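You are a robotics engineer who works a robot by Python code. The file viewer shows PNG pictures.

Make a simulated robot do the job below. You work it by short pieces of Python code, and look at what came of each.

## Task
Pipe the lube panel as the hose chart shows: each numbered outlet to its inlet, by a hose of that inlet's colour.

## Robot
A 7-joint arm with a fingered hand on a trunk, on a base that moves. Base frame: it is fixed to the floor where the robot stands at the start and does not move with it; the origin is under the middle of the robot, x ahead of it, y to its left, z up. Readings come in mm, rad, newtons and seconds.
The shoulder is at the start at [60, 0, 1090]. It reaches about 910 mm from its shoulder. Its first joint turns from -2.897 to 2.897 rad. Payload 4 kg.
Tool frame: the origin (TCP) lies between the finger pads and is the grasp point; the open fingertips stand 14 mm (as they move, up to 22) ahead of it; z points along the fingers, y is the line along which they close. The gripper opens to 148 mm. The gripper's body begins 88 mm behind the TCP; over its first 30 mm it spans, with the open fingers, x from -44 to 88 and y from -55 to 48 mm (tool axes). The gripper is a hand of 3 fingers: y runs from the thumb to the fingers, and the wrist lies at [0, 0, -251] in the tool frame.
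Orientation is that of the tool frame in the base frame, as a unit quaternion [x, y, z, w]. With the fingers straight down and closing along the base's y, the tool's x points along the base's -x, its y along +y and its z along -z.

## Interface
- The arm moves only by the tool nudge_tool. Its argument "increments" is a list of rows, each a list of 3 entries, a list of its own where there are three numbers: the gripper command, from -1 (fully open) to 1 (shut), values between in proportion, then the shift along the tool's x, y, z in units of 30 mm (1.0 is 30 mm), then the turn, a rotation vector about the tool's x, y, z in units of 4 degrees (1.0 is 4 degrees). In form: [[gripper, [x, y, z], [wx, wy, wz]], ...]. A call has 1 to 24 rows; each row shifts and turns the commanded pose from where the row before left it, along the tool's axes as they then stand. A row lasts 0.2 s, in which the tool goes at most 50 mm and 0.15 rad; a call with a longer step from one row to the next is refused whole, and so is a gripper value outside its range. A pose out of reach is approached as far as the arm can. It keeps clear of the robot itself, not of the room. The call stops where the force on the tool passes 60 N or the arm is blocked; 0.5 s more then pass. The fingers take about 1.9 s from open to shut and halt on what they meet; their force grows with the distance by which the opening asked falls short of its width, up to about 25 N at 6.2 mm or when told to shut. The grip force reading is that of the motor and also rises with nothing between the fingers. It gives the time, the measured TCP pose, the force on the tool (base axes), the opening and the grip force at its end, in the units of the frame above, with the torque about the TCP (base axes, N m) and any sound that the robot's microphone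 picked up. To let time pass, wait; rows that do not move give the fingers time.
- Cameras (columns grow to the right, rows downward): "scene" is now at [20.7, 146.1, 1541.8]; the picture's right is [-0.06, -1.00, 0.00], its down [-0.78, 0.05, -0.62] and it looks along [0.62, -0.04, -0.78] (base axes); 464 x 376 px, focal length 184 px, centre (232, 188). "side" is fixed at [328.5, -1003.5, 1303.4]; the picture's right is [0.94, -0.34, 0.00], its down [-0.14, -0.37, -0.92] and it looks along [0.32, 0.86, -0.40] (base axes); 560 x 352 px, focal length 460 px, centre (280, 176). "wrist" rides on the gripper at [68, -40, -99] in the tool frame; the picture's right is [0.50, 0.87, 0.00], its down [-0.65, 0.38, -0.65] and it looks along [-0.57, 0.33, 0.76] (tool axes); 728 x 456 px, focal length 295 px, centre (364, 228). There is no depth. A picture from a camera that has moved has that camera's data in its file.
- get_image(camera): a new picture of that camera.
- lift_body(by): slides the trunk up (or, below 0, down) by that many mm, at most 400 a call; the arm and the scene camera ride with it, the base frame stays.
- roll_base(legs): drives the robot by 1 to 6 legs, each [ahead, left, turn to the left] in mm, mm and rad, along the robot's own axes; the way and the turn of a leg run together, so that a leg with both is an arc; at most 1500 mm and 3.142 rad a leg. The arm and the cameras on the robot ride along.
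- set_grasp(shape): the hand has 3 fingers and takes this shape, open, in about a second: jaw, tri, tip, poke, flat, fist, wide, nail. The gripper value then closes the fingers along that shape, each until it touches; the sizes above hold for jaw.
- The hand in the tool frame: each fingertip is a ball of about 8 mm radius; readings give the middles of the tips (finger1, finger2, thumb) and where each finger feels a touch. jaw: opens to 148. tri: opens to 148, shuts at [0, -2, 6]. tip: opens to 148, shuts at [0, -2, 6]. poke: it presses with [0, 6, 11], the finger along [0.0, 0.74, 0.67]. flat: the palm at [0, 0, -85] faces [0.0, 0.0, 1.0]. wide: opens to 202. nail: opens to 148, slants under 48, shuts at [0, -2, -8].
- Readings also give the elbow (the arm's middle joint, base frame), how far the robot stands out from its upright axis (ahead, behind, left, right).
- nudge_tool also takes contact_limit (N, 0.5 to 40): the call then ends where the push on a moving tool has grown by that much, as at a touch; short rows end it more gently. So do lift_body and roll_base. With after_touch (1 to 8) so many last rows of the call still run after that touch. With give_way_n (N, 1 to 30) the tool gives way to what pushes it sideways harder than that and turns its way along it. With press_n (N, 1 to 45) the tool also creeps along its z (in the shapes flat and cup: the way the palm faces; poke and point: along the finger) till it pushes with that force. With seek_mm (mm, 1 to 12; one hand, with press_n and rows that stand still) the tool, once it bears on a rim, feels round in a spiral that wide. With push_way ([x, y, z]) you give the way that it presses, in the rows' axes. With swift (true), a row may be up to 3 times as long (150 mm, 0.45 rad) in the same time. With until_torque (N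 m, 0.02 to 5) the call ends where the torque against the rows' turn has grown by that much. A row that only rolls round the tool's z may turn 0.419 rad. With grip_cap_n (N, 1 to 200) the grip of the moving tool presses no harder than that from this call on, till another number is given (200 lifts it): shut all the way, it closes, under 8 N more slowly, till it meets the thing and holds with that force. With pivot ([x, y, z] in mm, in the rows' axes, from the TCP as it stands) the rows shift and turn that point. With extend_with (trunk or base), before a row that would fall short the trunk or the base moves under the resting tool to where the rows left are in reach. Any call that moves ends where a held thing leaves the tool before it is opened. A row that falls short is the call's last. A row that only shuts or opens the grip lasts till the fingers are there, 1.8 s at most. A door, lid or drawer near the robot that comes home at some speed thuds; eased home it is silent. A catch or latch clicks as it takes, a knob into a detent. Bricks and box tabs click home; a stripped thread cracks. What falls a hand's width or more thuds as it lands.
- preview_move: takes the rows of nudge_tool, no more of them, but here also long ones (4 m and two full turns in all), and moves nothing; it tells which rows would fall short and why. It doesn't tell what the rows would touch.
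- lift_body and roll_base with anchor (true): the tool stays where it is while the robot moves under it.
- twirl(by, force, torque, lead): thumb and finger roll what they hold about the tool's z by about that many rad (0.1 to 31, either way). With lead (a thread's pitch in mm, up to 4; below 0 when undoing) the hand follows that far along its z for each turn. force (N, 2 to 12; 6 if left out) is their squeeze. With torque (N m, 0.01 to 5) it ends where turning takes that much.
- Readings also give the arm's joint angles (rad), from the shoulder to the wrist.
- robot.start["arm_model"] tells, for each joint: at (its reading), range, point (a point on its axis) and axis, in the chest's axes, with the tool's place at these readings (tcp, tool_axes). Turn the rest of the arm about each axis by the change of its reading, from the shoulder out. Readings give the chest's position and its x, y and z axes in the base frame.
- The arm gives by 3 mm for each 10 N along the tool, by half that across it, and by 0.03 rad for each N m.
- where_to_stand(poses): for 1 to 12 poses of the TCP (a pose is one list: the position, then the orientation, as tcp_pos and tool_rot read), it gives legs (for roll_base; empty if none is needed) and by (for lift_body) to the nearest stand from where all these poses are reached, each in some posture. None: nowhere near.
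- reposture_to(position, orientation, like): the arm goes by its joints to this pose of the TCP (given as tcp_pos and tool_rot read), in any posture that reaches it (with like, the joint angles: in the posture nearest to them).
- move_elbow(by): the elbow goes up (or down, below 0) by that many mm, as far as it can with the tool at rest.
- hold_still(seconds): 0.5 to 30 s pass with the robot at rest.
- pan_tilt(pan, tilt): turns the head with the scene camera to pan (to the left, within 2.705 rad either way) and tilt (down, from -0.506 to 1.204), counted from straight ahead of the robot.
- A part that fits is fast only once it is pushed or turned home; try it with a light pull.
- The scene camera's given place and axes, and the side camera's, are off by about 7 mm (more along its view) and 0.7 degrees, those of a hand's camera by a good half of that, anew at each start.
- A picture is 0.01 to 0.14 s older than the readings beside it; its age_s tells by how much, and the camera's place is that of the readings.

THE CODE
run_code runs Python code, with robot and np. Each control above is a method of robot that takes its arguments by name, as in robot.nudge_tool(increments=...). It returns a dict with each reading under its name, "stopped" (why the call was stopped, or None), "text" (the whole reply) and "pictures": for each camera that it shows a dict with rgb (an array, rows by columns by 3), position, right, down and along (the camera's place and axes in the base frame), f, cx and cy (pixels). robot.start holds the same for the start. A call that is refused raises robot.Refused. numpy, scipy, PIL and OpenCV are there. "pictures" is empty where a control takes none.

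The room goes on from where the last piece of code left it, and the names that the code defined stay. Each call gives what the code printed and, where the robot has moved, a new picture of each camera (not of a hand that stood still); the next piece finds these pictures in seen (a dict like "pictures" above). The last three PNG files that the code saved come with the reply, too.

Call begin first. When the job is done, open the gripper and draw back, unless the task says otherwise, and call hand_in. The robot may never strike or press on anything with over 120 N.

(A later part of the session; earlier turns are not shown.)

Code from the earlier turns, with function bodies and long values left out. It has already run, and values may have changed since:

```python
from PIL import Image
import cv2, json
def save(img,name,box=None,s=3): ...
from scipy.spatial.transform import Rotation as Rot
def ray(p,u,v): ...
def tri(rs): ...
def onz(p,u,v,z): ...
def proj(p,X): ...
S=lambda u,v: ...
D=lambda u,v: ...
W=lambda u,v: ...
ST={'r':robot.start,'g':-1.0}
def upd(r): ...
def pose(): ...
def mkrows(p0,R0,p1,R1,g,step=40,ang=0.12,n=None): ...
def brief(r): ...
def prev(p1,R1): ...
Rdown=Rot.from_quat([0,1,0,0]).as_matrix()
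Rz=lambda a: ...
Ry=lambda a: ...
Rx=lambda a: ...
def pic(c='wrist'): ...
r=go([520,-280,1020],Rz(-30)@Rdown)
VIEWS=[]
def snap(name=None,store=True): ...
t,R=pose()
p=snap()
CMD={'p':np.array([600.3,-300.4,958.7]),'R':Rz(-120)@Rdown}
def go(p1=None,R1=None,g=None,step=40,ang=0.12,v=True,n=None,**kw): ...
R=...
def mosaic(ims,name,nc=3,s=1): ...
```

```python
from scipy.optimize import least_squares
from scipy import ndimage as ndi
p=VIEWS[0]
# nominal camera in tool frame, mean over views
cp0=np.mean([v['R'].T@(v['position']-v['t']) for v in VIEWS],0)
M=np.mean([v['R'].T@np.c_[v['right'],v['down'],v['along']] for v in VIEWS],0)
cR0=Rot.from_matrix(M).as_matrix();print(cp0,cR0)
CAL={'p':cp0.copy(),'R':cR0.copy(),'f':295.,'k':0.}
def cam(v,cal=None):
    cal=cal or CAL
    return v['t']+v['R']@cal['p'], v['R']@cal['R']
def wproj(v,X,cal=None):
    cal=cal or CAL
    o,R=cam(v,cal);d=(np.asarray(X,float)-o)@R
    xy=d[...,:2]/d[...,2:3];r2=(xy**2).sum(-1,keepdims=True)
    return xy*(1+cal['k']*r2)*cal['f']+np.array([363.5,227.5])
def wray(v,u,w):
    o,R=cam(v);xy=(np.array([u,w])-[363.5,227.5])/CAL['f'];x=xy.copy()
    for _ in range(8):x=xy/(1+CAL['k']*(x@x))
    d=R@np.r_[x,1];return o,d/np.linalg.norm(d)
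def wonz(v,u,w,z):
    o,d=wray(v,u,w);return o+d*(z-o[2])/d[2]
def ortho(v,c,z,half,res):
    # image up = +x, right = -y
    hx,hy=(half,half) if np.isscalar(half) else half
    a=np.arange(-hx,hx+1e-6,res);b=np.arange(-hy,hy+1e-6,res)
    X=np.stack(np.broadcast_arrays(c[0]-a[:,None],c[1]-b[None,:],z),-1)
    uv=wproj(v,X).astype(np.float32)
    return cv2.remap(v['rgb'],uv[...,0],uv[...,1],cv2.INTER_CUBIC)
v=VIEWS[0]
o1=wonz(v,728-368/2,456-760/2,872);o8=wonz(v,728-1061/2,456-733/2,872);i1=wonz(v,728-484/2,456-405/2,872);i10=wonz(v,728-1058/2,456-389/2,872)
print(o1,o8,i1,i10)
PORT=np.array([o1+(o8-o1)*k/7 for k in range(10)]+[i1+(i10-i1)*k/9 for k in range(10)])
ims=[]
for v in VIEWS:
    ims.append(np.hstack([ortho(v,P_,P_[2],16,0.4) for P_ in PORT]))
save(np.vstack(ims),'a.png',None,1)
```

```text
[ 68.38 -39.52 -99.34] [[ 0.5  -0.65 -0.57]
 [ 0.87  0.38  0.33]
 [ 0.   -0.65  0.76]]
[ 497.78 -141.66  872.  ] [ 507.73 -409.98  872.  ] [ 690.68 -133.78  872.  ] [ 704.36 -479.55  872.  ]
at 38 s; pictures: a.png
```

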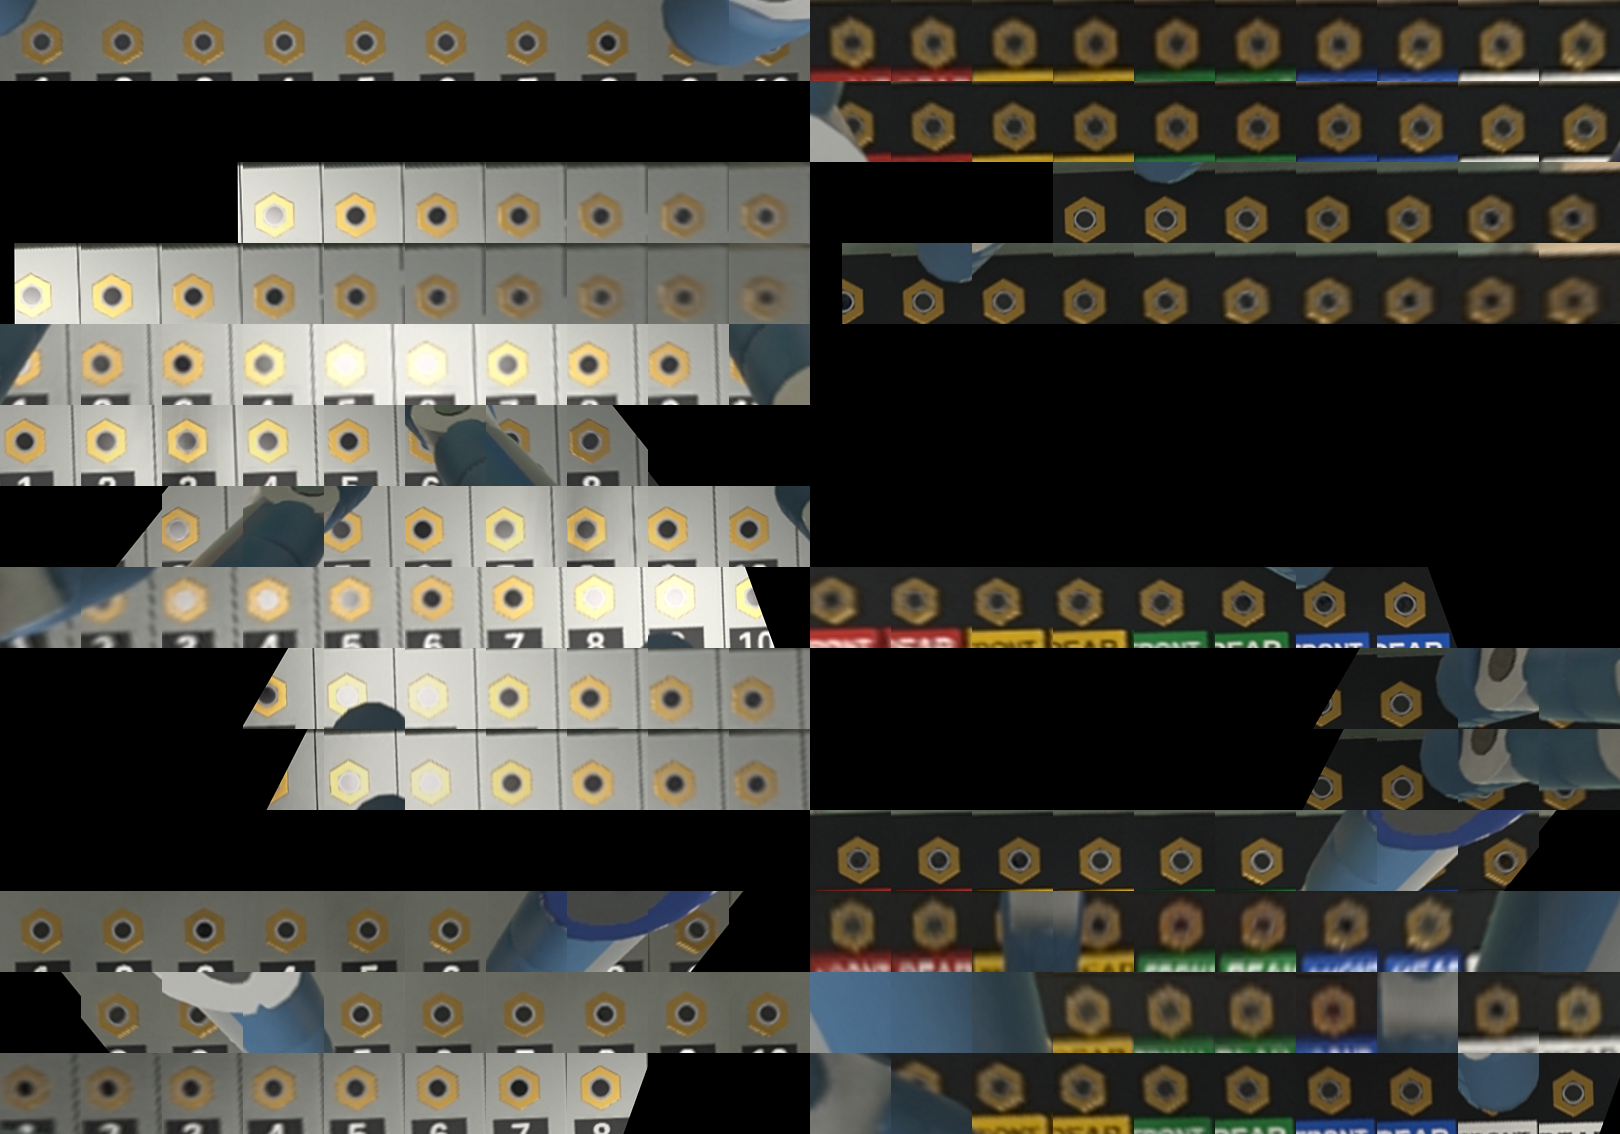

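```python
RES=0.25
def hextemp(res=RES,half=11):
    a=np.arange(-half,half+1e-6,res);X,Y=np.meshgrid(a,a,indexing='ij')
    d=np.max([np.abs(X*np.cos(t)+Y*np.sin(t)) for t in np.radians([30,90,150])],0)
    T=((d<8)&(np.hypot(X,Y)>4.6)).astype(np.float32)
    return cv2.GaussianBlur(T,(0,0),0.8/res)
HT=hextemp()
def findport(v,P_,srch=9):
    im=ortho(v,P_,P_[2],11+srch,RES).astype(np.float32)
    y=(im[...,0]+im[...,1])/2-im[...,2]
    m=cv2.matchTemplate(y,HT,cv2.TM_CCOEFF_NORMED)
    i,j=np.unravel_index(m.argmax(),m.shape);s=m[i,j]
    if i in(0,m.shape[0]-1) or j in (0,m.shape[1]-1):return None,0
    di=(m[i-1,j]-m[i+1,j])/2/(m[i-1,j]-2*s+m[i+1,j]);dj=(m[i,j-1]-m[i,j+1])/2/(m[i,j-1]-2*s+m[i,j+1])
    X=np.array([P_[0]-((i+di)*RES-srch),P_[1]-((j+dj)*RES-srch),P_[2]])
    return X,float(s)
def getobs():
    OBS=[]
    for vi,v in enumerate(VIEWS):
        for k,P_ in enumerate(PORT):
            o,R=cam(v)
            if (P_-o)@R[:,2]<20: continue
            uv=wproj(v,P_)
            if not(15<uv[0]<713 and 15<uv[1]<441):continue
            X,s=findport(v,P_)
            if s>0.85: OBS.append((vi,k,wproj(v,X),s))
    return OBS
OBS=getobs();print(len(OBS),np.bincount([o[0] for o in OBS]))
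def ports(q):
    o=q[:3];th=q[3];e=np.array([np.sin(th),-np.cos(th),0]);n=np.array([np.cos(th),np.sin(th),0])
    return np.array([o+e*q[4]*k for k in range(10)]+[o+n*q[5]+e*(q[6]+q[4]*k)+[0,0,q[7]] for k in range(10)])
def unpack(x):
    return {'p':cp0+x[8:11],'R':cR0@Rot.from_rotvec(x[11:14]*0.01).as_matrix(),'f':295+x[14],'k':x[15]*0.01}
def resid(x):
    cal=unpack(x);Pp=ports(x);out=[];dv=x[16:].reshape(-1,6)
    vs=[{'t':v['t']+d[:3],'R':Rot.from_rotvec(d[3:]*0.003).as_matrix()@v['R']} for v,d in zip(VIEWS,dv)]
    for vi,k,uv,s in OBS: out.append((wproj(vs[vi],Pp[k],cal)-uv)/0.3)
    return np.r_[np.concatenate(out),dv[:,:3].ravel()/0.8,dv[:,3:].ravel(),x[8:11]/4,x[11:14]/0.7,x[14]/3,x[15]/3]
x0=np.r_[PORT[0],0.037,38.3,193,0,0,np.zeros(8),np.zeros(6*len(VIEWS))]
sol=least_squares(resid,x0,loss='soft_l1');x=sol.x
print(x[:16]);print(x[16:].reshape(-1,6));print('rms',np.sqrt(np.mean((sol.fun[:2*len(OBS)]*0.3)**2)))
print(np.sqrt(np.diag(np.linalg.inv(sol.jac.T@sol.jac)))[:16])
```

```text
136 [15  9 14 15  8  6  4 14  6  7  7  7 11 13]
[ 498.23 -139.66  873.35    0.03   37.97  189.93   -0.07   -0.18   -0.25    4.5    -0.15    0.65   -0.04    0.31    0.32    0.01]
[[ 0.4  -0.16 -0.16 -0.48  0.28  0.07]
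 [-0.11 -0.3  -0.55  0.01  0.25  0.44]
 [-0.09  0.22 -0.12 -0.44 -0.12 -0.68]
 [ 0.71 -0.43  0.78 -0.53 -0.17 -0.46]
 [-0.44  0.11 -0.03  0.01  0.19  0.44]
 [-0.59  0.6   0.47 -0.39  0.11  0.09]
 [ 1.06 -0.09 -0.48 -0.07 -0.16 -0.16]
 [-1.03 -0.28  0.69 -0.83 -0.26 -0.36]
 [-0.42  0.05  0.64  0.11  0.48  0.77]
 [ 0.5   0.55 -0.   -0.37 -0.23 -0.13]
 [ 0.13  0.51  0.4  -0.05 -0.07  0.06]
 [-0.1  -0.23 -0.64  0.1   0.03  0.19]
 [ 0.15 -0.09 -0.28 -0.18  0.03 -0.55]
 [-0.06 -0.28 -0.47 -0.5   0.14  0.09]]
rms 0.08131575166685304
[0.58 0.59 4.04 0.   0.1  0.53 0.1  0.24 0.48 0.42 4.   0.13 0.21 0.22 0.51 0.1 ]
at 38 s; pictures: none, as the robot has not moved
```

```python
CAL=unpack(x);PORT=ports(x);XS=x.copy()
go([480,-100,1020],Rz(-30)@Rdown)
def grip(g,n=1,**kw):
    ST['g']=g
    return upd(robot.nudge_tool(increments=[[float(g),[0,0,0],[0,0,0]]]*n,**kw))
ims=[];ims2=[]
for sh in ['jaw','tri','tip','nail']:
    upd(robot.set_grasp(shape=sh));ST['g']=-1
    for g in [0,0.4,0.6,0.8,1.0]:
        r=grip(g,2);print(sh,g,r['grip_width'],r['fingertips'],r['finger_force'])
        if g==0.8: ims.append(pic()['rgb'][::-1,::-1]);ims2.append(pic('side')['rgb'][0:200,150:350])
    grip(-1,2)
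mosaic(ims,'a.png',2,1);mosaic(ims2,'b.png',4,2)
```

```text
t 40.6 p [481.2, -100.2, 1017.5] F [-0.1, 0.9, 0.2] w 148.0 ff 0.0 stop None
   err [ 1.2 -0.2 -2.5] [ 0.14  0.08 -0.02]
jaw 0 73.0 [[38.4, 22.8, 6.0], [-38.3, 22.6, 6.4], [-0.2, -45.3, 6.4]] 0.0
jaw 0.4 44.1 [[26.0, 15.1, 5.8], [-26.1, 14.2, 6.6], [0.6, -30.4, 6.2]] 0.1
jaw 0.6 28.1 [[15.2, 8.1, 4.1], [-15.0, 7.9, 4.1], [0.0, -18.3, 4.0]] 0.1
jaw 0.8 14.8 [[12.8, 7.0, 5.1], [-12.2, 7.7, 5.1], [-0.3, -14.9, 5.5]] 0.0
jaw 1.0 0.2 [[5.5, 2.7, 5.0], [-4.9, 2.8, 6.0], [-0.2, -5.6, 5.4]] 25.2
tri 0 73.6 [[38.1, 22.7, 5.6], [-38.2, 21.4, 6.0], [-0.2, -45.9, 6.3]] 0.1
tri 0.4 44.3 [[25.0, 13.8, 6.0], [-26.1, 14.8, 4.7], [0.3, -29.8, 6.9]] 0.0
tri 0.6 30.3 [[19.0, 11.4, 4.9], [-20.0, 11.9, 6.1], [-0.1, -22.3, 6.2]] 0.2
tri 0.8 14.8 [[13.3, 7.0, 5.7], [-13.0, 7.5, 6.1], [0.5, -14.7, 6.3]] 0.1
tri 1.0 0.2 [[5.3, 3.4, 5.9], [-5.1, 3.2, 6.1], [-0.1, -5.7, 4.5]] 25.2
tip 0 72.7 [[38.2, 22.2, 5.9], [-38.2, 21.8, 6.4], [0.2, -45.9, 6.1]] 0.0
tip 0.4 44.8 [[26.2, 14.5, 6.5], [-26.3, 15.1, 5.2], [0.3, -30.0, 5.9]] 0.1
tip 0.6 28.9 [[18.7, 11.1, 6.0], [-20.3, 10.6, 6.7], [-0.8, -22.8, 6.7]] 0.2
tip 0.8 14.7 [[12.7, 8.3, 6.6], [-12.9, 7.2, 4.9], [0.6, -14.9, 5.9]] 0.1
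tip 1.0 0.0 [[5.3, 2.8, 6.3], [-5.2, 3.7, 4.7], [0.3, -4.8, 6.0]] 24.8
nail 0 71.6 [[36.6, 21.0, 5.7], [-37.1, 20.8, 5.3], [0.0, -45.0, 5.2]] 0.0
nail 0.4 46.3 [[25.5, 15.6, -7.8], [-26.1, 14.8, -7.5], [-0.2, -30.2, -7.8]] 0.1
nail 0.6 28.7 [[19.0, 11.7, -7.8], [-19.2, 11.4, -8.0], [0.2, -23.6, -7.8]] 0.1
nail 0.8 14.2 [[11.8, 6.8, -9.7], [-12.1, 6.7, -8.6], [0.0, -15.0, -9.1]] 0.1
nail 1.0 0.0 [[5.9, 3.9, -8.5], [-6.0, 3.6, -9.1], [-0.3, -4.7, -9.0]] 25.3
at 80 s; pictures: scene, wrist, side, a.png, b.png
```

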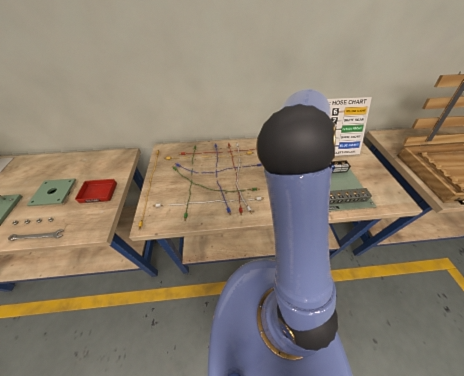

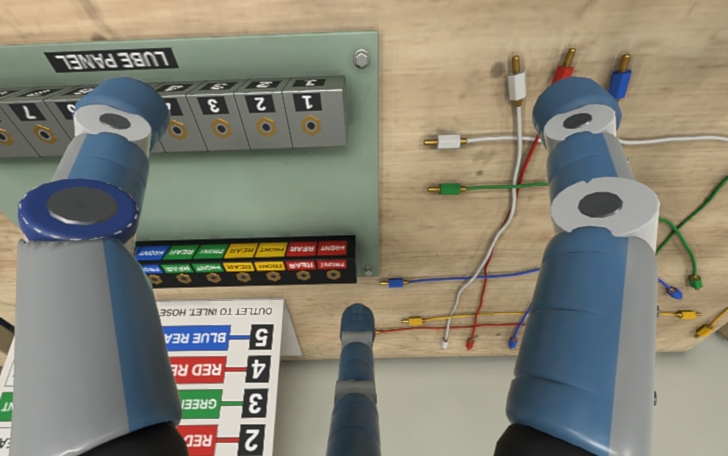

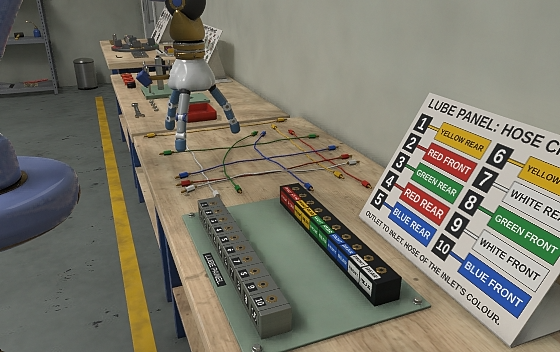

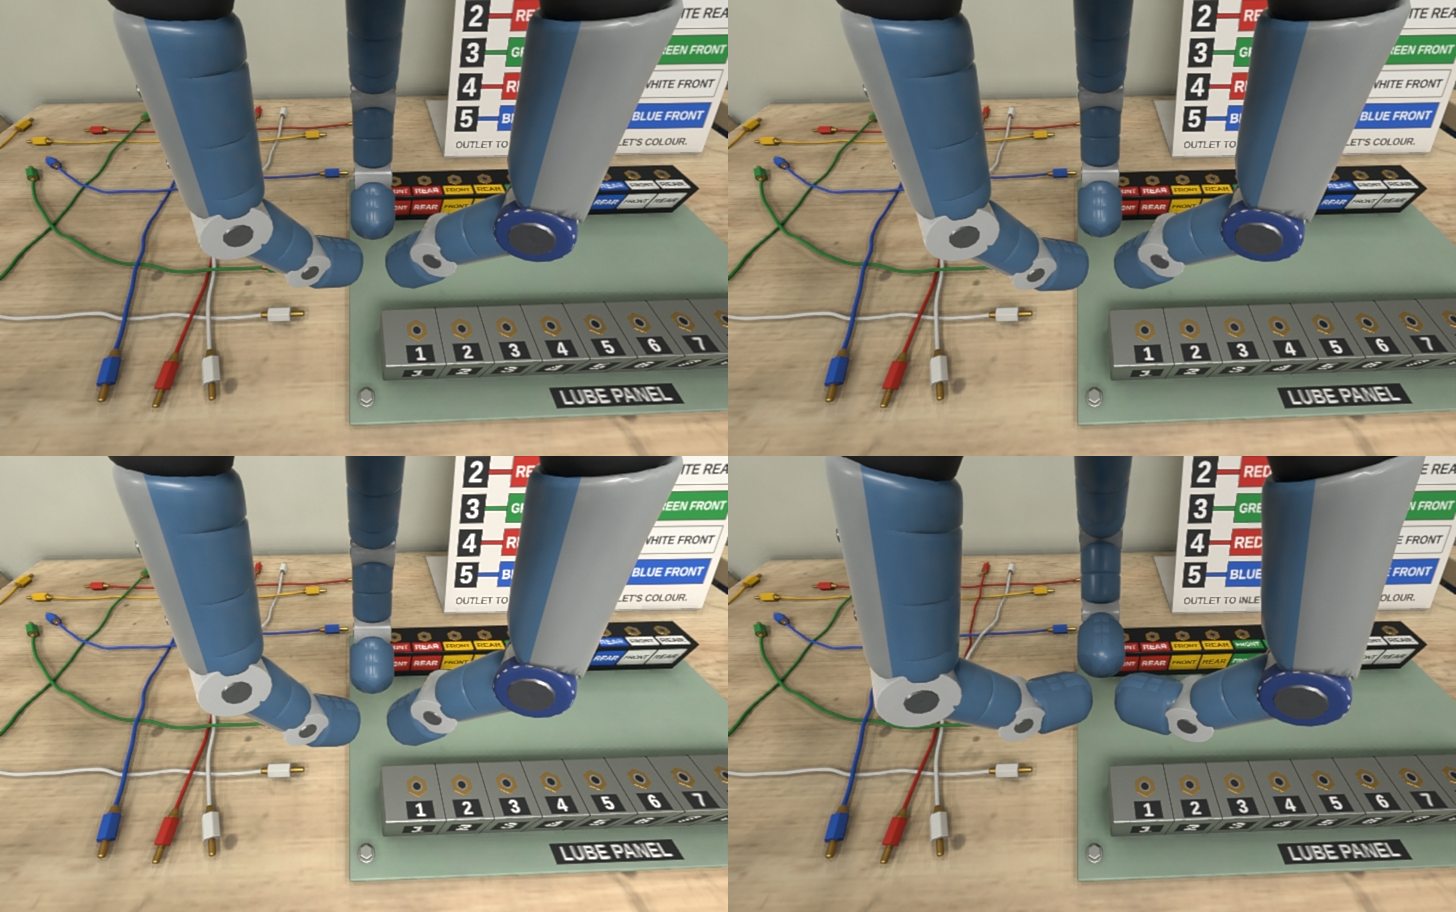

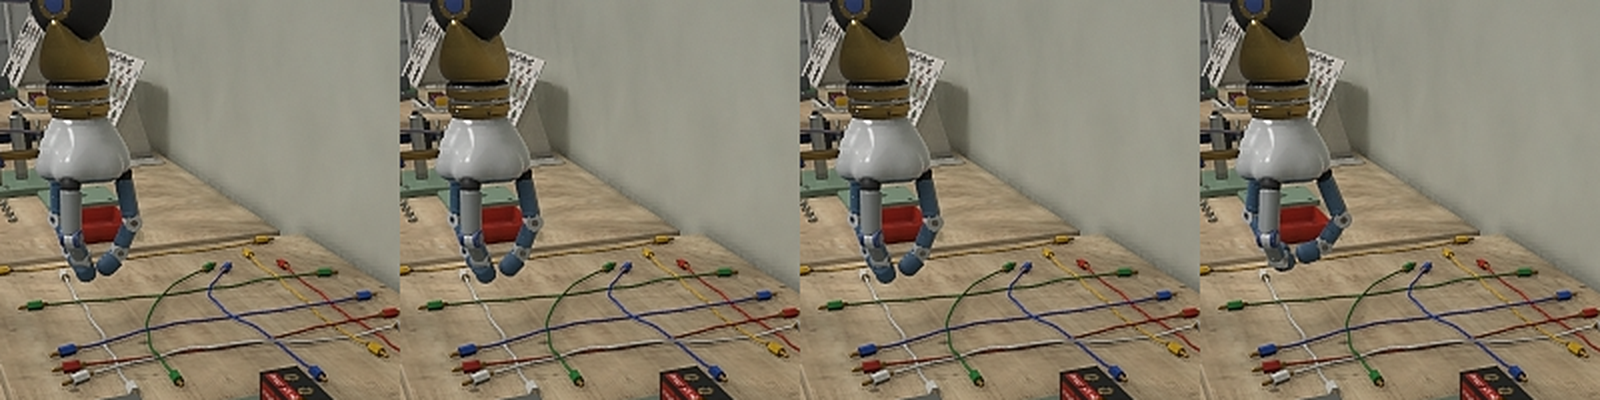

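```python
upd(robot.set_grasp(shape='jaw'));ST['g']=-1
def Rgrip(a,u,phi):
    a=np.array(a,float);a/=np.linalg.norm(a);u=np.array(u,float);u=u-a*(u@a);u/=np.linalg.norm(u);c,s=np.cos(np.radians(phi)),np.sin(np.radians(phi))
    z=c*a-s*u;y=-s*a-c*u;return np.c_[np.cross(y,z),y,z]
X_,Y_,Z_=np.eye(3)
def look(pos,R,store=True):
    r=go(pos,R,v=False)
    if r['stopped'] or np.linalg.norm(pose()[0]-pos)>8:print('SHORT',r['text'])
    upd(robot.hold_still(seconds=0.5));return snap(store=store)
look([560,-260,1000],Rz(-30)@Ry(-30)@Rdown)
look([620,-260,990],Ry(-25)@Rz(-90)@Rdown)
look([520,-300,990],Rx(30)@Rz(-120)@Rdown)
look([560,-260,990],Rx(-30)@Rz(-120)@Rdown)
look([480,-300,980],Ry(25)@Rz(-30)@Rdown)
look([560,-300,990],Rx(30)@Rz(-30)@Rdown)
look([520,-200,990],Rx(-30)@Rz(-30)@Rdown)
mosaic([v['rgb'][::-1,::-1] for v in VIEWS[14:]],'a.png',3,0.7)
OBS=getobs();print(len(OBS),np.bincount([o[0] for o in OBS]))
x0=np.r_[XS[:16],np.zeros(6*len(VIEWS))]
sol=least_squares(resid,x0,loss='soft_l1');x=sol.x
print(x[:16]);print('rms',np.sqrt(np.mean((sol.fun[:2*len(OBS)]*0.3)**2)), x[16:].reshape(-1,6).std(0))
print(np.sqrt(np.diag(np.linalg.inv(sol.jac.T@sol.jac)))[:16])
CAL=unpack(x);PORT=ports(x);XS=x.copy();print(PORT)
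```

```text
204 [15  9 14 16  8  6  6 15  6  7  6  8 11 13  4  9  6  7 14 12 12]
[ 498.22 -140.08  870.3     0.03   37.91  189.71   -0.06   -0.14   -0.33    4.52    3.12    0.69   -0.03    0.3     0.29   -0.01]
rms 0.08561097383541627 [0.6  0.42 0.49 0.34 0.27 0.41]
[0.43 0.49 0.79 0.   0.09 0.47 0.07 0.21 0.39 0.34 0.81 0.11 0.15 0.16 0.36 0.08]
[[ 498.22 -140.08  870.3 ]
 [ 499.47 -177.97  870.3 ]
 [ 500.72 -215.86  870.3 ]
 [ 501.97 -253.76  870.3 ]
 [ 503.22 -291.65  870.3 ]
 [ 504.47 -329.54  870.3 ]
 [ 505.72 -367.43  870.3 ]
 [ 506.97 -405.32  870.3 ]
 [ 508.22 -443.21  870.3 ]
 [ 509.47 -481.1   870.3 ]
 [ 687.82 -133.76  870.17]
 [ 689.07 -171.65  870.17]
 [ 690.32 -209.55  870.17]
 [ 691.57 -247.44  870.17]
 [ 692.82 -285.33  870.17]
 [ 694.07 -323.22  870.17]
 [ 695.32 -361.11  870.17]
 [ 696.57 -399.    870.17]
 [ 697.82 -436.89  870.17]
 [ 699.07 -474.78  870.17]]
at 100 s; pictures: scene, wrist, side, a.png
```

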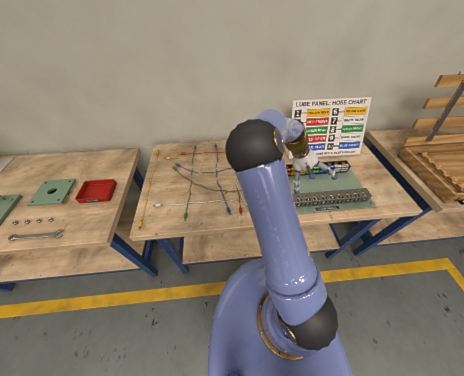

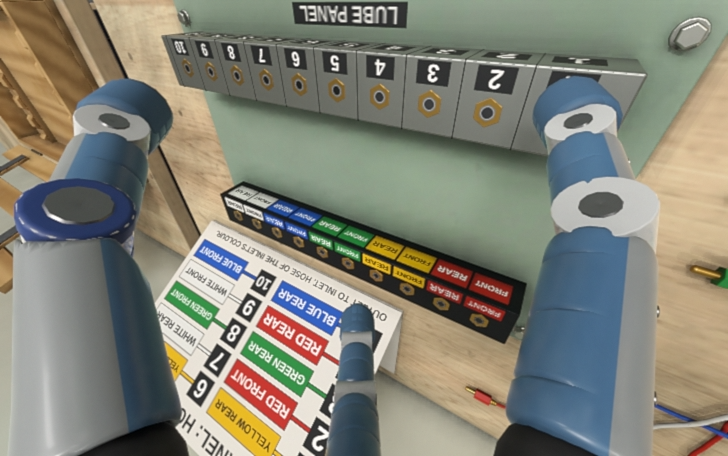

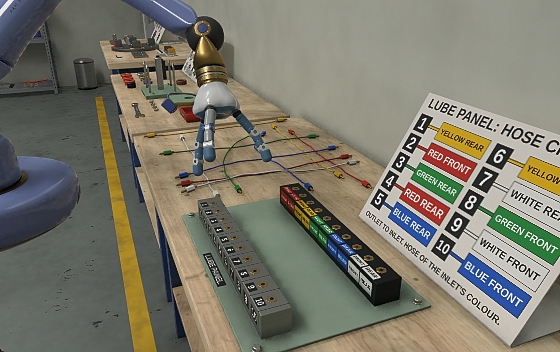

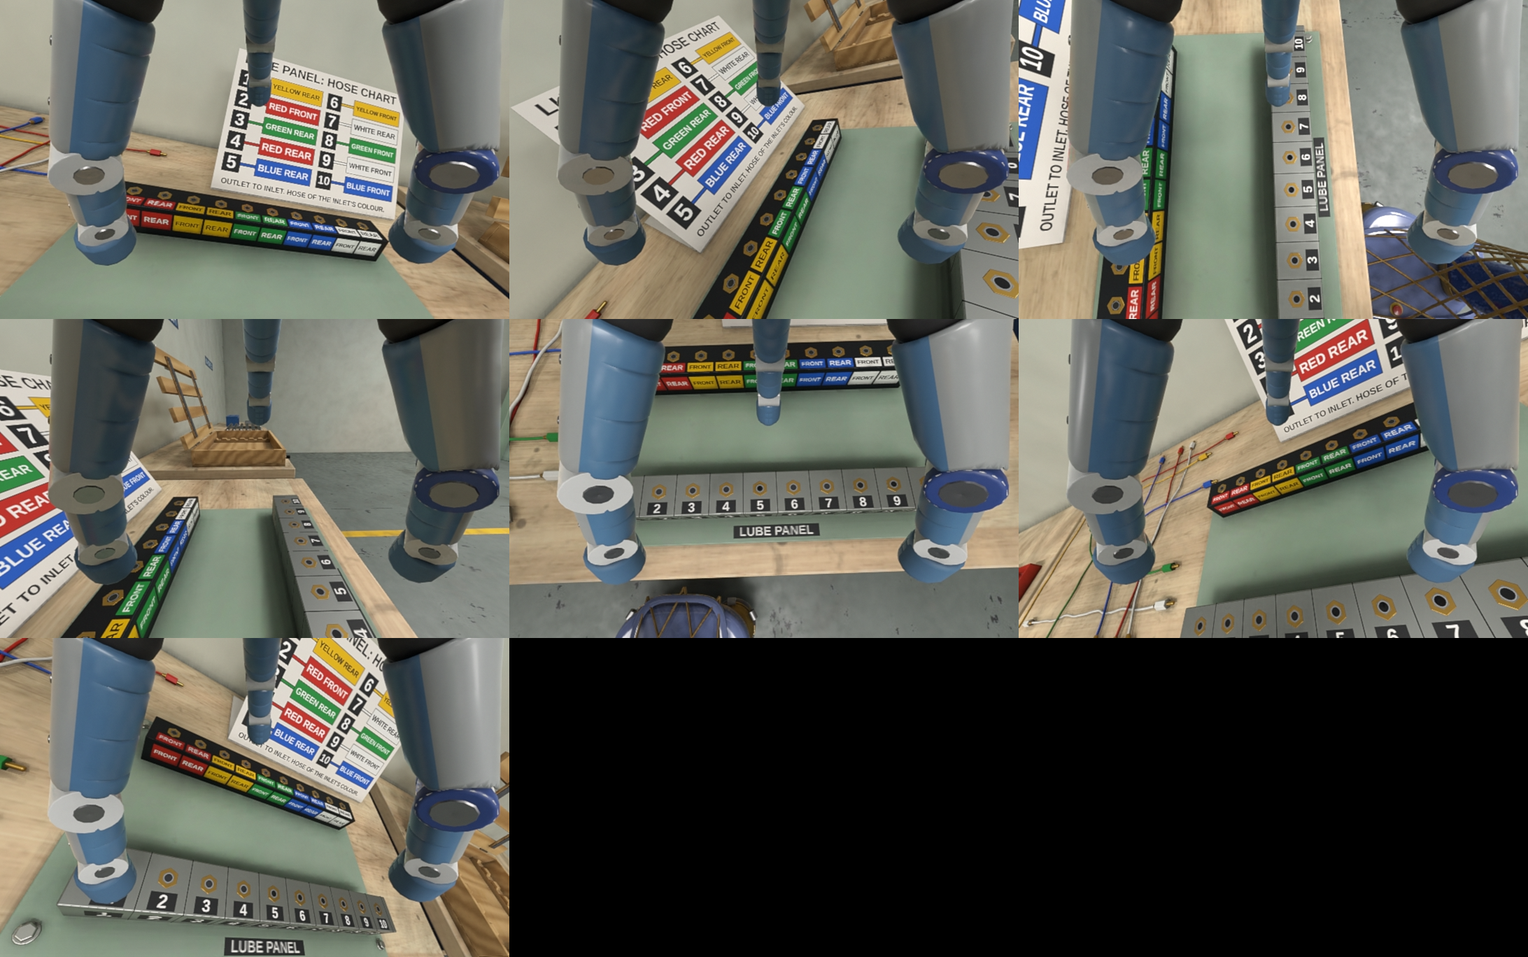

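```python
A=look([520,20,880],Rz(-30)@Rdown,False)
B=look([520,0,870],Rz(-120)@Rdown,False)
C=look([520,30,870],Rz(-210)@Rdown,False)
save(A['rgb'][::-1,::-1],'a.png',None,2);save(B['rgb'][::-1,::-1],'b.png',None,2);save(C['rgb'][::-1,::-1],'c.png',None,2)
```

```text
SHORT time: 101.9
tcp_pos: [508.2, 17.4, 872.7]
tool_rot: [0.252, 0.968, -0.015, -0.006]
ft_force: [0.7, -0.3, -0.5]
moment: [0.0, -0.04, 0.04]
grip_width: 147.1
finger_force: 0.1
shape: jaw
fingertips: [[70.5, 41.2, 5.9], [-71.2, 40.9, 5.5], [-0.4, -81.5, 5.5]]
joint angles: [-0.513, 0.696, -0.602, 1.847, 0.506, 0.78, -1.415]
elbow: [277.6, 95.2, 1332.6]
joints allow a turn about the tool's z of: [4.887, -2.793]
trunk travel left (down, up): [-529.0, 61.0]
robot x, y, heading: [0.1, -1.4, 0.0]
stands out: [601.0, 285.0, 328.0, 261.0]
chest position: [-0.7, 0.2, 1093.8]
chest axes: [[1.0, 0.0, 0.0], [0.0, 1.0, -0.0001], [0.0, 0.0001, 1.0]]
head pan, tilt: [-0.061, 0.897]
at 110 s; pictures: scene, wrist, side, a.png, b.png, c.png
```

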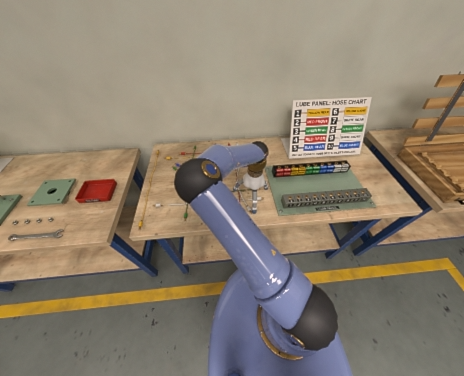

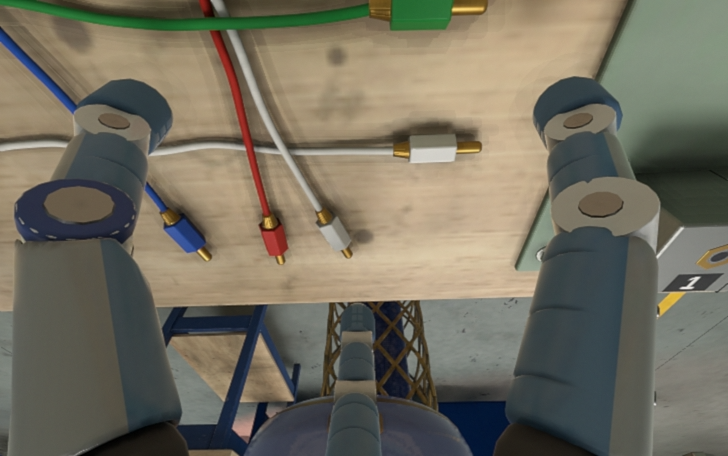

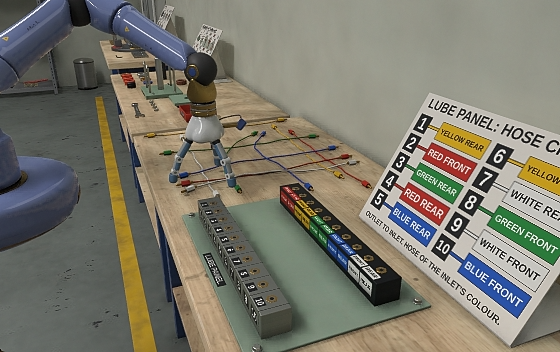

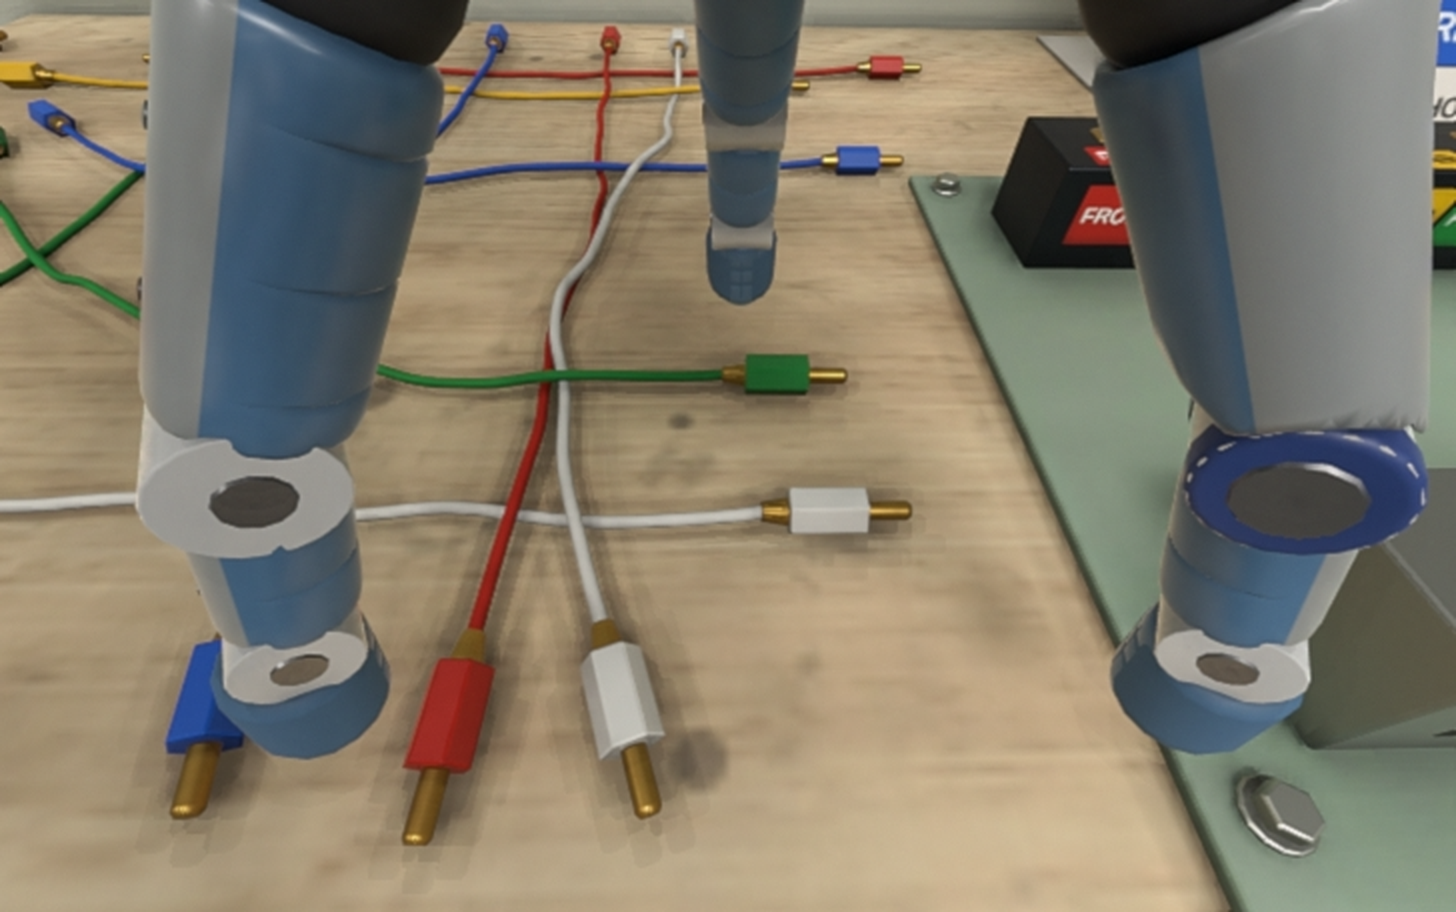

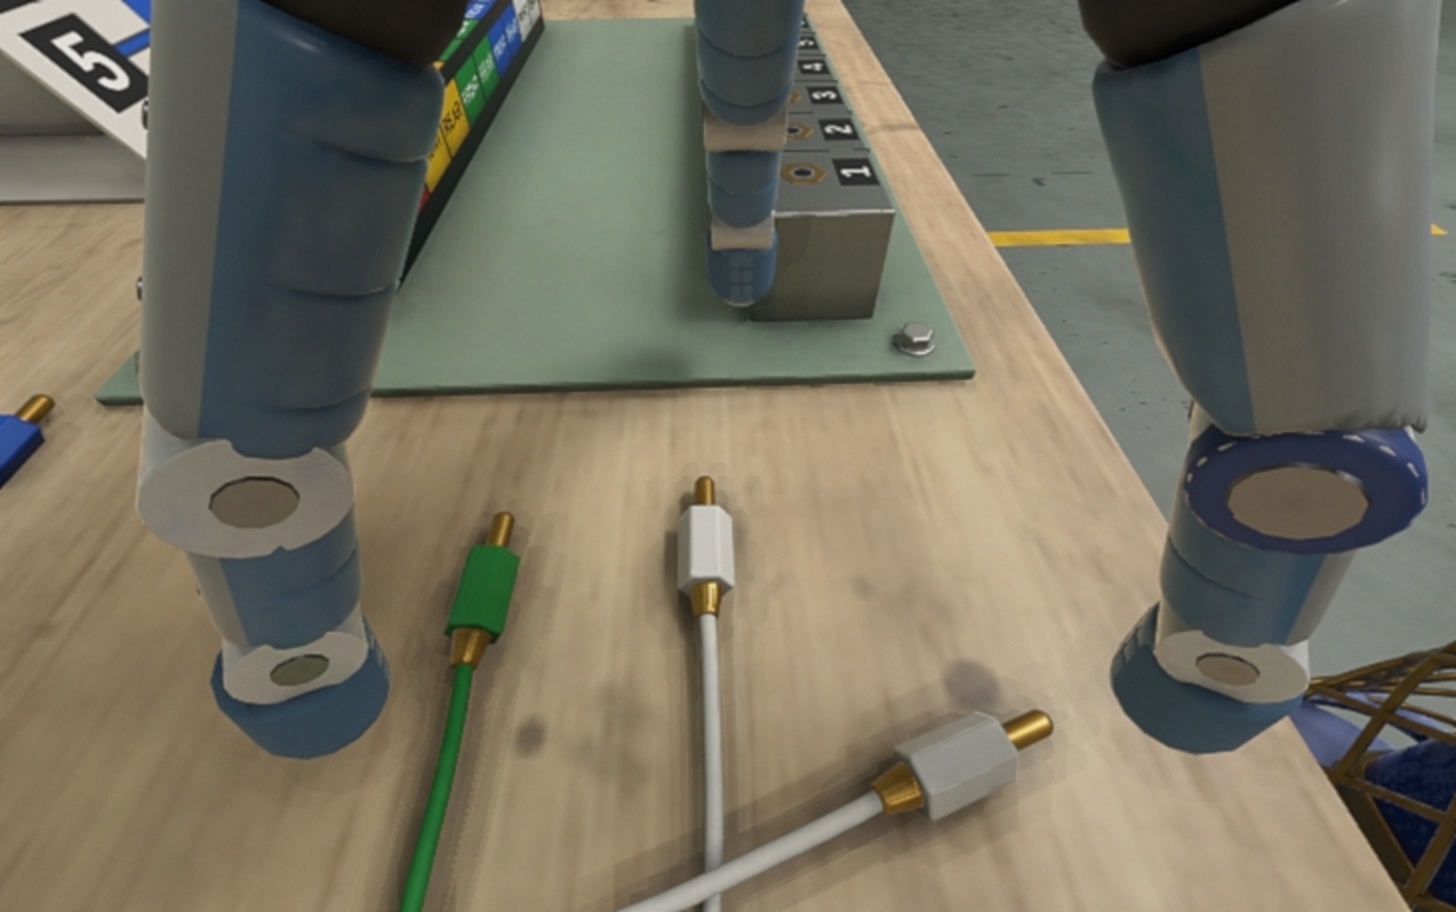

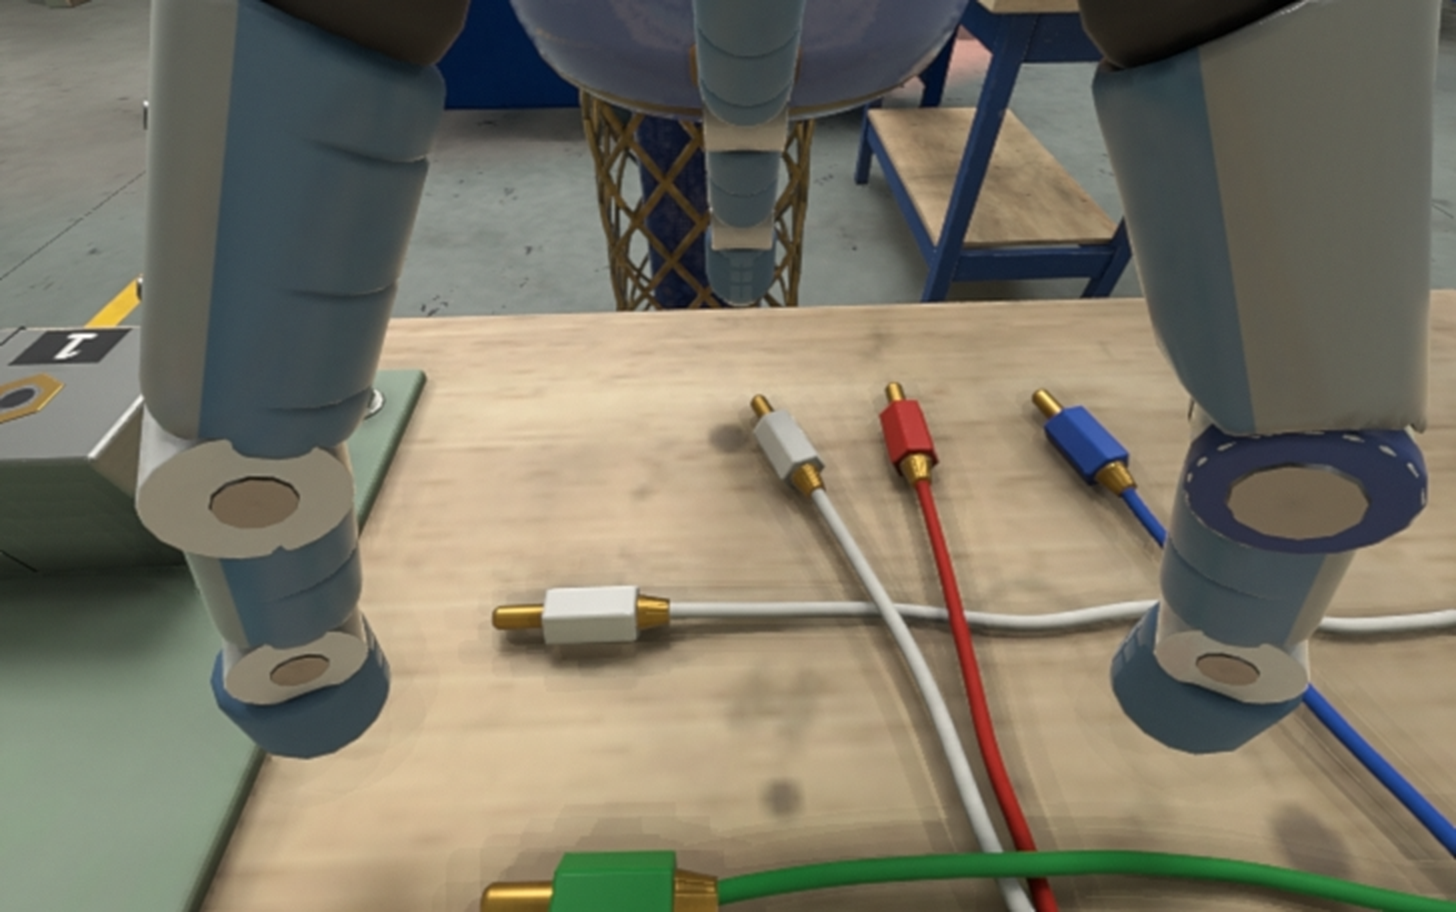

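```python
tg=[([560,-260,1000],Rz(-30)@Ry(-30)@Rdown),([620,-260,990],Ry(-25)@Rz(-90)@Rdown),([520,-300,990],Rx(30)@Rz(-120)@Rdown),([560,-260,990],Rx(-30)@Rz(-120)@Rdown),([480,-300,980],Ry(25)@Rz(-30)@Rdown),([560,-300,990],Rx(30)@Rz(-30)@Rdown),([520,-200,990],Rx(-30)@Rz(-30)@Rdown),([520,20,880],Rz(-30)@Rdown),([520,0,870],Rz(-120)@Rdown),([520,30,870],Rz(-210)@Rdown)]
for v,(p,R) in zip(VIEWS[14:]+[A,B,C],tg): print(v['t']-p,np.degrees(Rot.from_matrix(v['R']@R.T).as_rotvec()))
def r2(v,u,w): return wray(v,727.5-u/2+0.25,455.5-w/2+0.25)
for nm,a,b,c in [('tip',(912,511),(705,477),(492,618)),('ferr',(762,513),(708,616),(669,609))]:
    print(nm,tri([r2(A,*a),r2(B,*b),r2(C,*c)]))
print('white2 tip',tri([r2(A,650,815),r2(B,1052,718),r2(C,757,396)]))
print('white2 ferr',tri([r2(A,602,622),r2(B,877,798),r2(C,815,491)]))
print('plate corner',tri([r2(B,973,372),r2(C,426,372)]))
print('knot',tri([r2(A,680,422),r2(B,530,737),r2(C,782,797)]))
save(np.hstack([ortho(v,[523,-10],827,35,0.15) for v in (A,B,C)]),'a.png',None,1)
```

```text
[-1.3 -0.1 -2. ] [0.03 0.02 0.38]
[-0.6 -1.5  0.3] [ 0.22 -0.07  0.13]
[ 0.  -2.  -1.8] [ 0.19 -0.15  0.16]
[ 0.4 -0.8 -0.9] [0.42 0.08 0.16]
[ 0.5 -0.7 -1.7] [ 0.23 -0.19  0.17]
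[-6.  -0.1 -0.9] [-1.64  1.5   0.64]
[-5.  -0.7 -3.2] [-1.14  1.39  0.4 ]
[-11.6  -3.   -7.1] [-1.31  1.3   0.68]
[ 2.4 -0.7 -0.5] [-0.04 -0.16 -0.25]
[ 2.4 -0.7 -1. ] [ 0.03  0.11 -0.38]
tip (array([532.79, -34.35, 826.52]), [0.3, 0.7, 0.6])
ferr (array([531.05,  10.08, 826.57]), [0.4, 0.6, 0.4])
white2 tip (array([454.14,  35.49, 827.32]), [0.3, 0.5, 0.3])
white2 ferr (array([495.78,  50.98, 828.71]), [0.6, 0.6, 0.2])
plate corner (array([440.27, -80.14, 827.22]), [0.4, 0.4])
knot (array([571.96,  36.58, 820.44]), [0.4, 0.5, 0.1])
at 110 s; pictures: a.png
```

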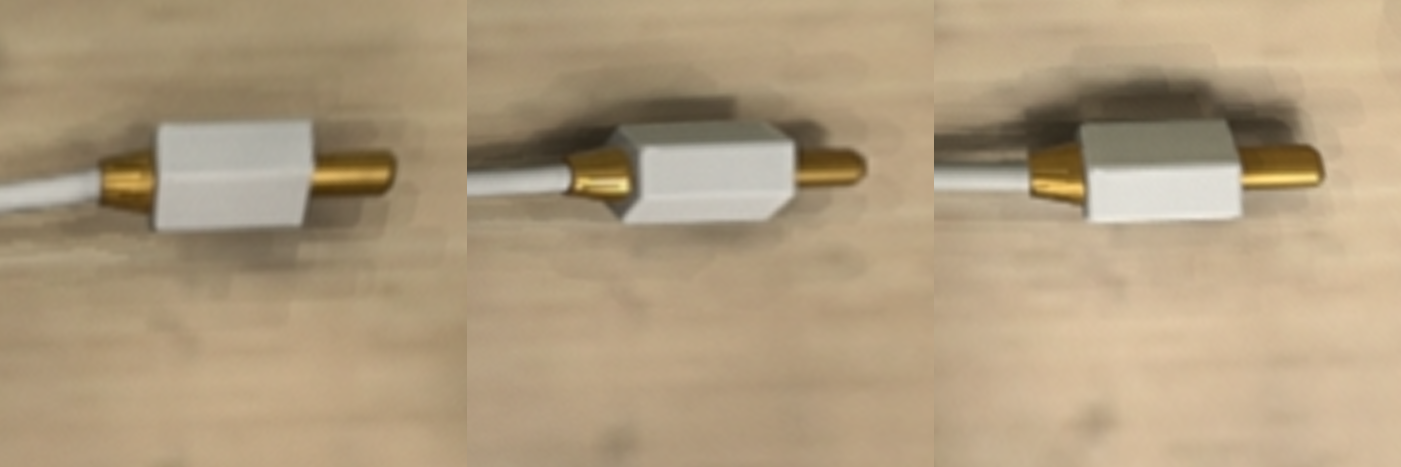

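```python
AM=robot.start['arm_model'];q0=np.array(AM['at']);QL=np.array(AM['range']);PT=np.array(AM['point']);AX=np.array(AM['axis']);AX/=np.linalg.norm(AX,axis=1)[:,None]
TA=Rot.from_matrix(np.array(AM['tool_axes']).T).as_matrix()
def rod(a,t):
    K=np.array([[0,-a[2],a[1]],[a[2],0,-a[0]],[-a[1],a[0],0]]);return np.eye(3)+np.sin(t)*K+(1-np.cos(t))*K@K
def fk(q,full=False):
    R=np.eye(3);t=np.zeros(3);ps=[];axs=[]
    for i in range(7):
        ps.append(R@PT[i]+t);axs.append(R@AX[i])
        Ri=rod(AX[i],q[i]-q0[i]);t=t+R@(PT[i]-Ri@PT[i]);R=R@Ri
    p=R@np.array(AM['tcp'])+t
    return (p,R@TA,np.array(ps),np.array(axs)) if full else (p,R@TA)
def chest():
    r=ST['r'];return np.array(r['chest position']),Rot.from_matrix(np.array(r['chest axes']).T).as_matrix()
def ik(p,R,q,ch=None,it=60):
    c,Rc=ch or chest();p=Rc.T@(np.array(p,float)-c);R=Rc.T@R;q=np.array(q,float)
    for _ in range(it):
        pp,RR,ps,axs=fk(q,True);e=np.r_[p-pp,Rot.from_matrix(R@RR.T).as_rotvec()*250]
        if np.linalg.norm(e)<0.3:break
        J=np.vstack([np.cross(axs,pp-ps).T,axs.T*250])
        dq=J.T@np.linalg.solve(J@J.T+400*np.eye(6),e);dq*=min(1,0.3/np.abs(dq).max())
        q=np.clip(q+dq,QL[:,0],QL[:,1])
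    return q,np.linalg.norm(e)
c,Rc=chest();p,R=fk(ST['r']['joint angles']);print(Rc@p+c,pose()[0],np.degrees(Rot.from_matrix(Rc@R@pose()[1].T).as_rotvec()))
def go(p1=None,R1=None,g=None,step=40,ang=0.12,v=True,n=None,**kw):
    p0,R0=CMD['p'],CMD['R']
    p1=p0 if p1 is None else np.array(p1,float); R1=R0 if R1 is None else R1
    if g is None:g=ST['g']
    ST['g']=g
    rows=mkrows(p0,R0,p1,R1,g,step,ang,n)
    for i in range(0,len(rows),24):
        r=upd(robot.nudge_tool(increments=rows[i:i+24],**kw))
        if r['stopped'] or 'short' in r['text']:break
    p,R=pose();ea=np.degrees(Rot.from_matrix(R@R1.T).as_rotvec())
    r['bad']=bool(r['stopped'] or 'short' in r['text'] or np.linalg.norm(p-p1)>5 or np.linalg.norm(ea)>1.2)
    if r['bad']: CMD['p'],CMD['R']=p,R
    else: CMD['p'],CMD['R']=p1.copy(),R1.copy()
    if v or r['bad']:
        brief(r);print('   err',p-p1,ea)
        for l in r['text'].split('\n'):
            if l.split(':')[0] not in KN: print('   >>',l)
    return r
KN=['time','tcp_pos','tool_rot','ft_force','moment','grip_width','finger_force','shape','fingertips','joint angles','elbow',"joints allow a turn about the tool's z of",'trunk travel left (down, up)','robot x, y, heading','stands out','chest position','chest axes','head pan, tilt','mean force']
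go([520,30,1000],Rz(-120)@Rdown)
SV=[]
for pos,R in [([540,120,1030],Rx(30)@Rz(-120)@Rdown),([540,400,1030],Rx(30)@Rz(-120)@Rdown),([640,300,1030],Ry(0)@Rz(-30)@Rdown),([640,60,1000],Rz(-30)@Rdown)]:
    SV.append(look(pos,R,False))
mosaic([v['rgb'][::-1,::-1] for v in SV],'a.png',2,1.2)
```

```text
[521.69  29.39 869.  ] [522.4  29.3 869. ] [-0.11 -0.01 -0.03]
t 113.3 p [522.9, 29.2, 998.6] F [-0.1, 0.0, 0.5] w 147.1 ff 0.1 stop None
   err [ 2.9 -0.8 -1.4] [ 0.11 -0.2  -0.16]
t 117.0 p [544.4, 397.7, 1030.6] F [0.8, -0.3, 0.7] w 147.1 ff 0.0 stop None
   err [ 4.4 -2.3  0.6] [ 0.13  0.05 -0.22]
t 119.9 p [604.1, 334.4, 1029.9] F [0.0, 0.3, -0.3] w 147.1 ff 0.0 stop None
   err [-35.9  34.4  -0.1] [  8.52   8.43 -31.58]
   >> out of reach, approached as far as the arm can: row 10 (row 10: the arm is stretched; short by 10.0 mm and 0.122 rad)
SHORT time: 119.9
tcp_pos: [604.1, 334.4, 1029.9]
tool_rot: [0.51, 0.854, 0.052, -0.089]
ft_force: [0.0, 0.3, -0.3]
moment: [0.01, -0.01, 0.0]
grip_width: 147.1
finger_force: 0.0
shape: jaw
fingertips: [[70.5, 41.2, 5.9], [-71.2, 40.9, 5.5], [-0.4, -81.5, 5.5]]
joint angles: [-0.522, 1.23, -0.681, 0.157, 0.866, 1.798, -0.03]
elbow: [353.3, 143.3, 1177.6]
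out of reach, approached as far as the arm can: row 10 (row 10: the arm is stretched; short by 10.0 mm and 0.122 rad)
joints allow a turn about the tool's z of: [3.142, -2.967]
trunk travel left (down, up): [-529.0, 61.0]
robot x, y, heading: [0.1, -1.4, 0.0]
stands out: [686.0, 285.0, 427.0, 261.0]
chest position: [-0.3, 0.4, 1093.7]
chest axes: [[1.0, 0.0, -0.0003], [0.0, 1.0, -0.0001], [0.0003, 0.0001, 1.0]]
head pan, tilt: [-0.061, 0.897]
at 123 s; pictures: scene, wrist, side, a.png
```

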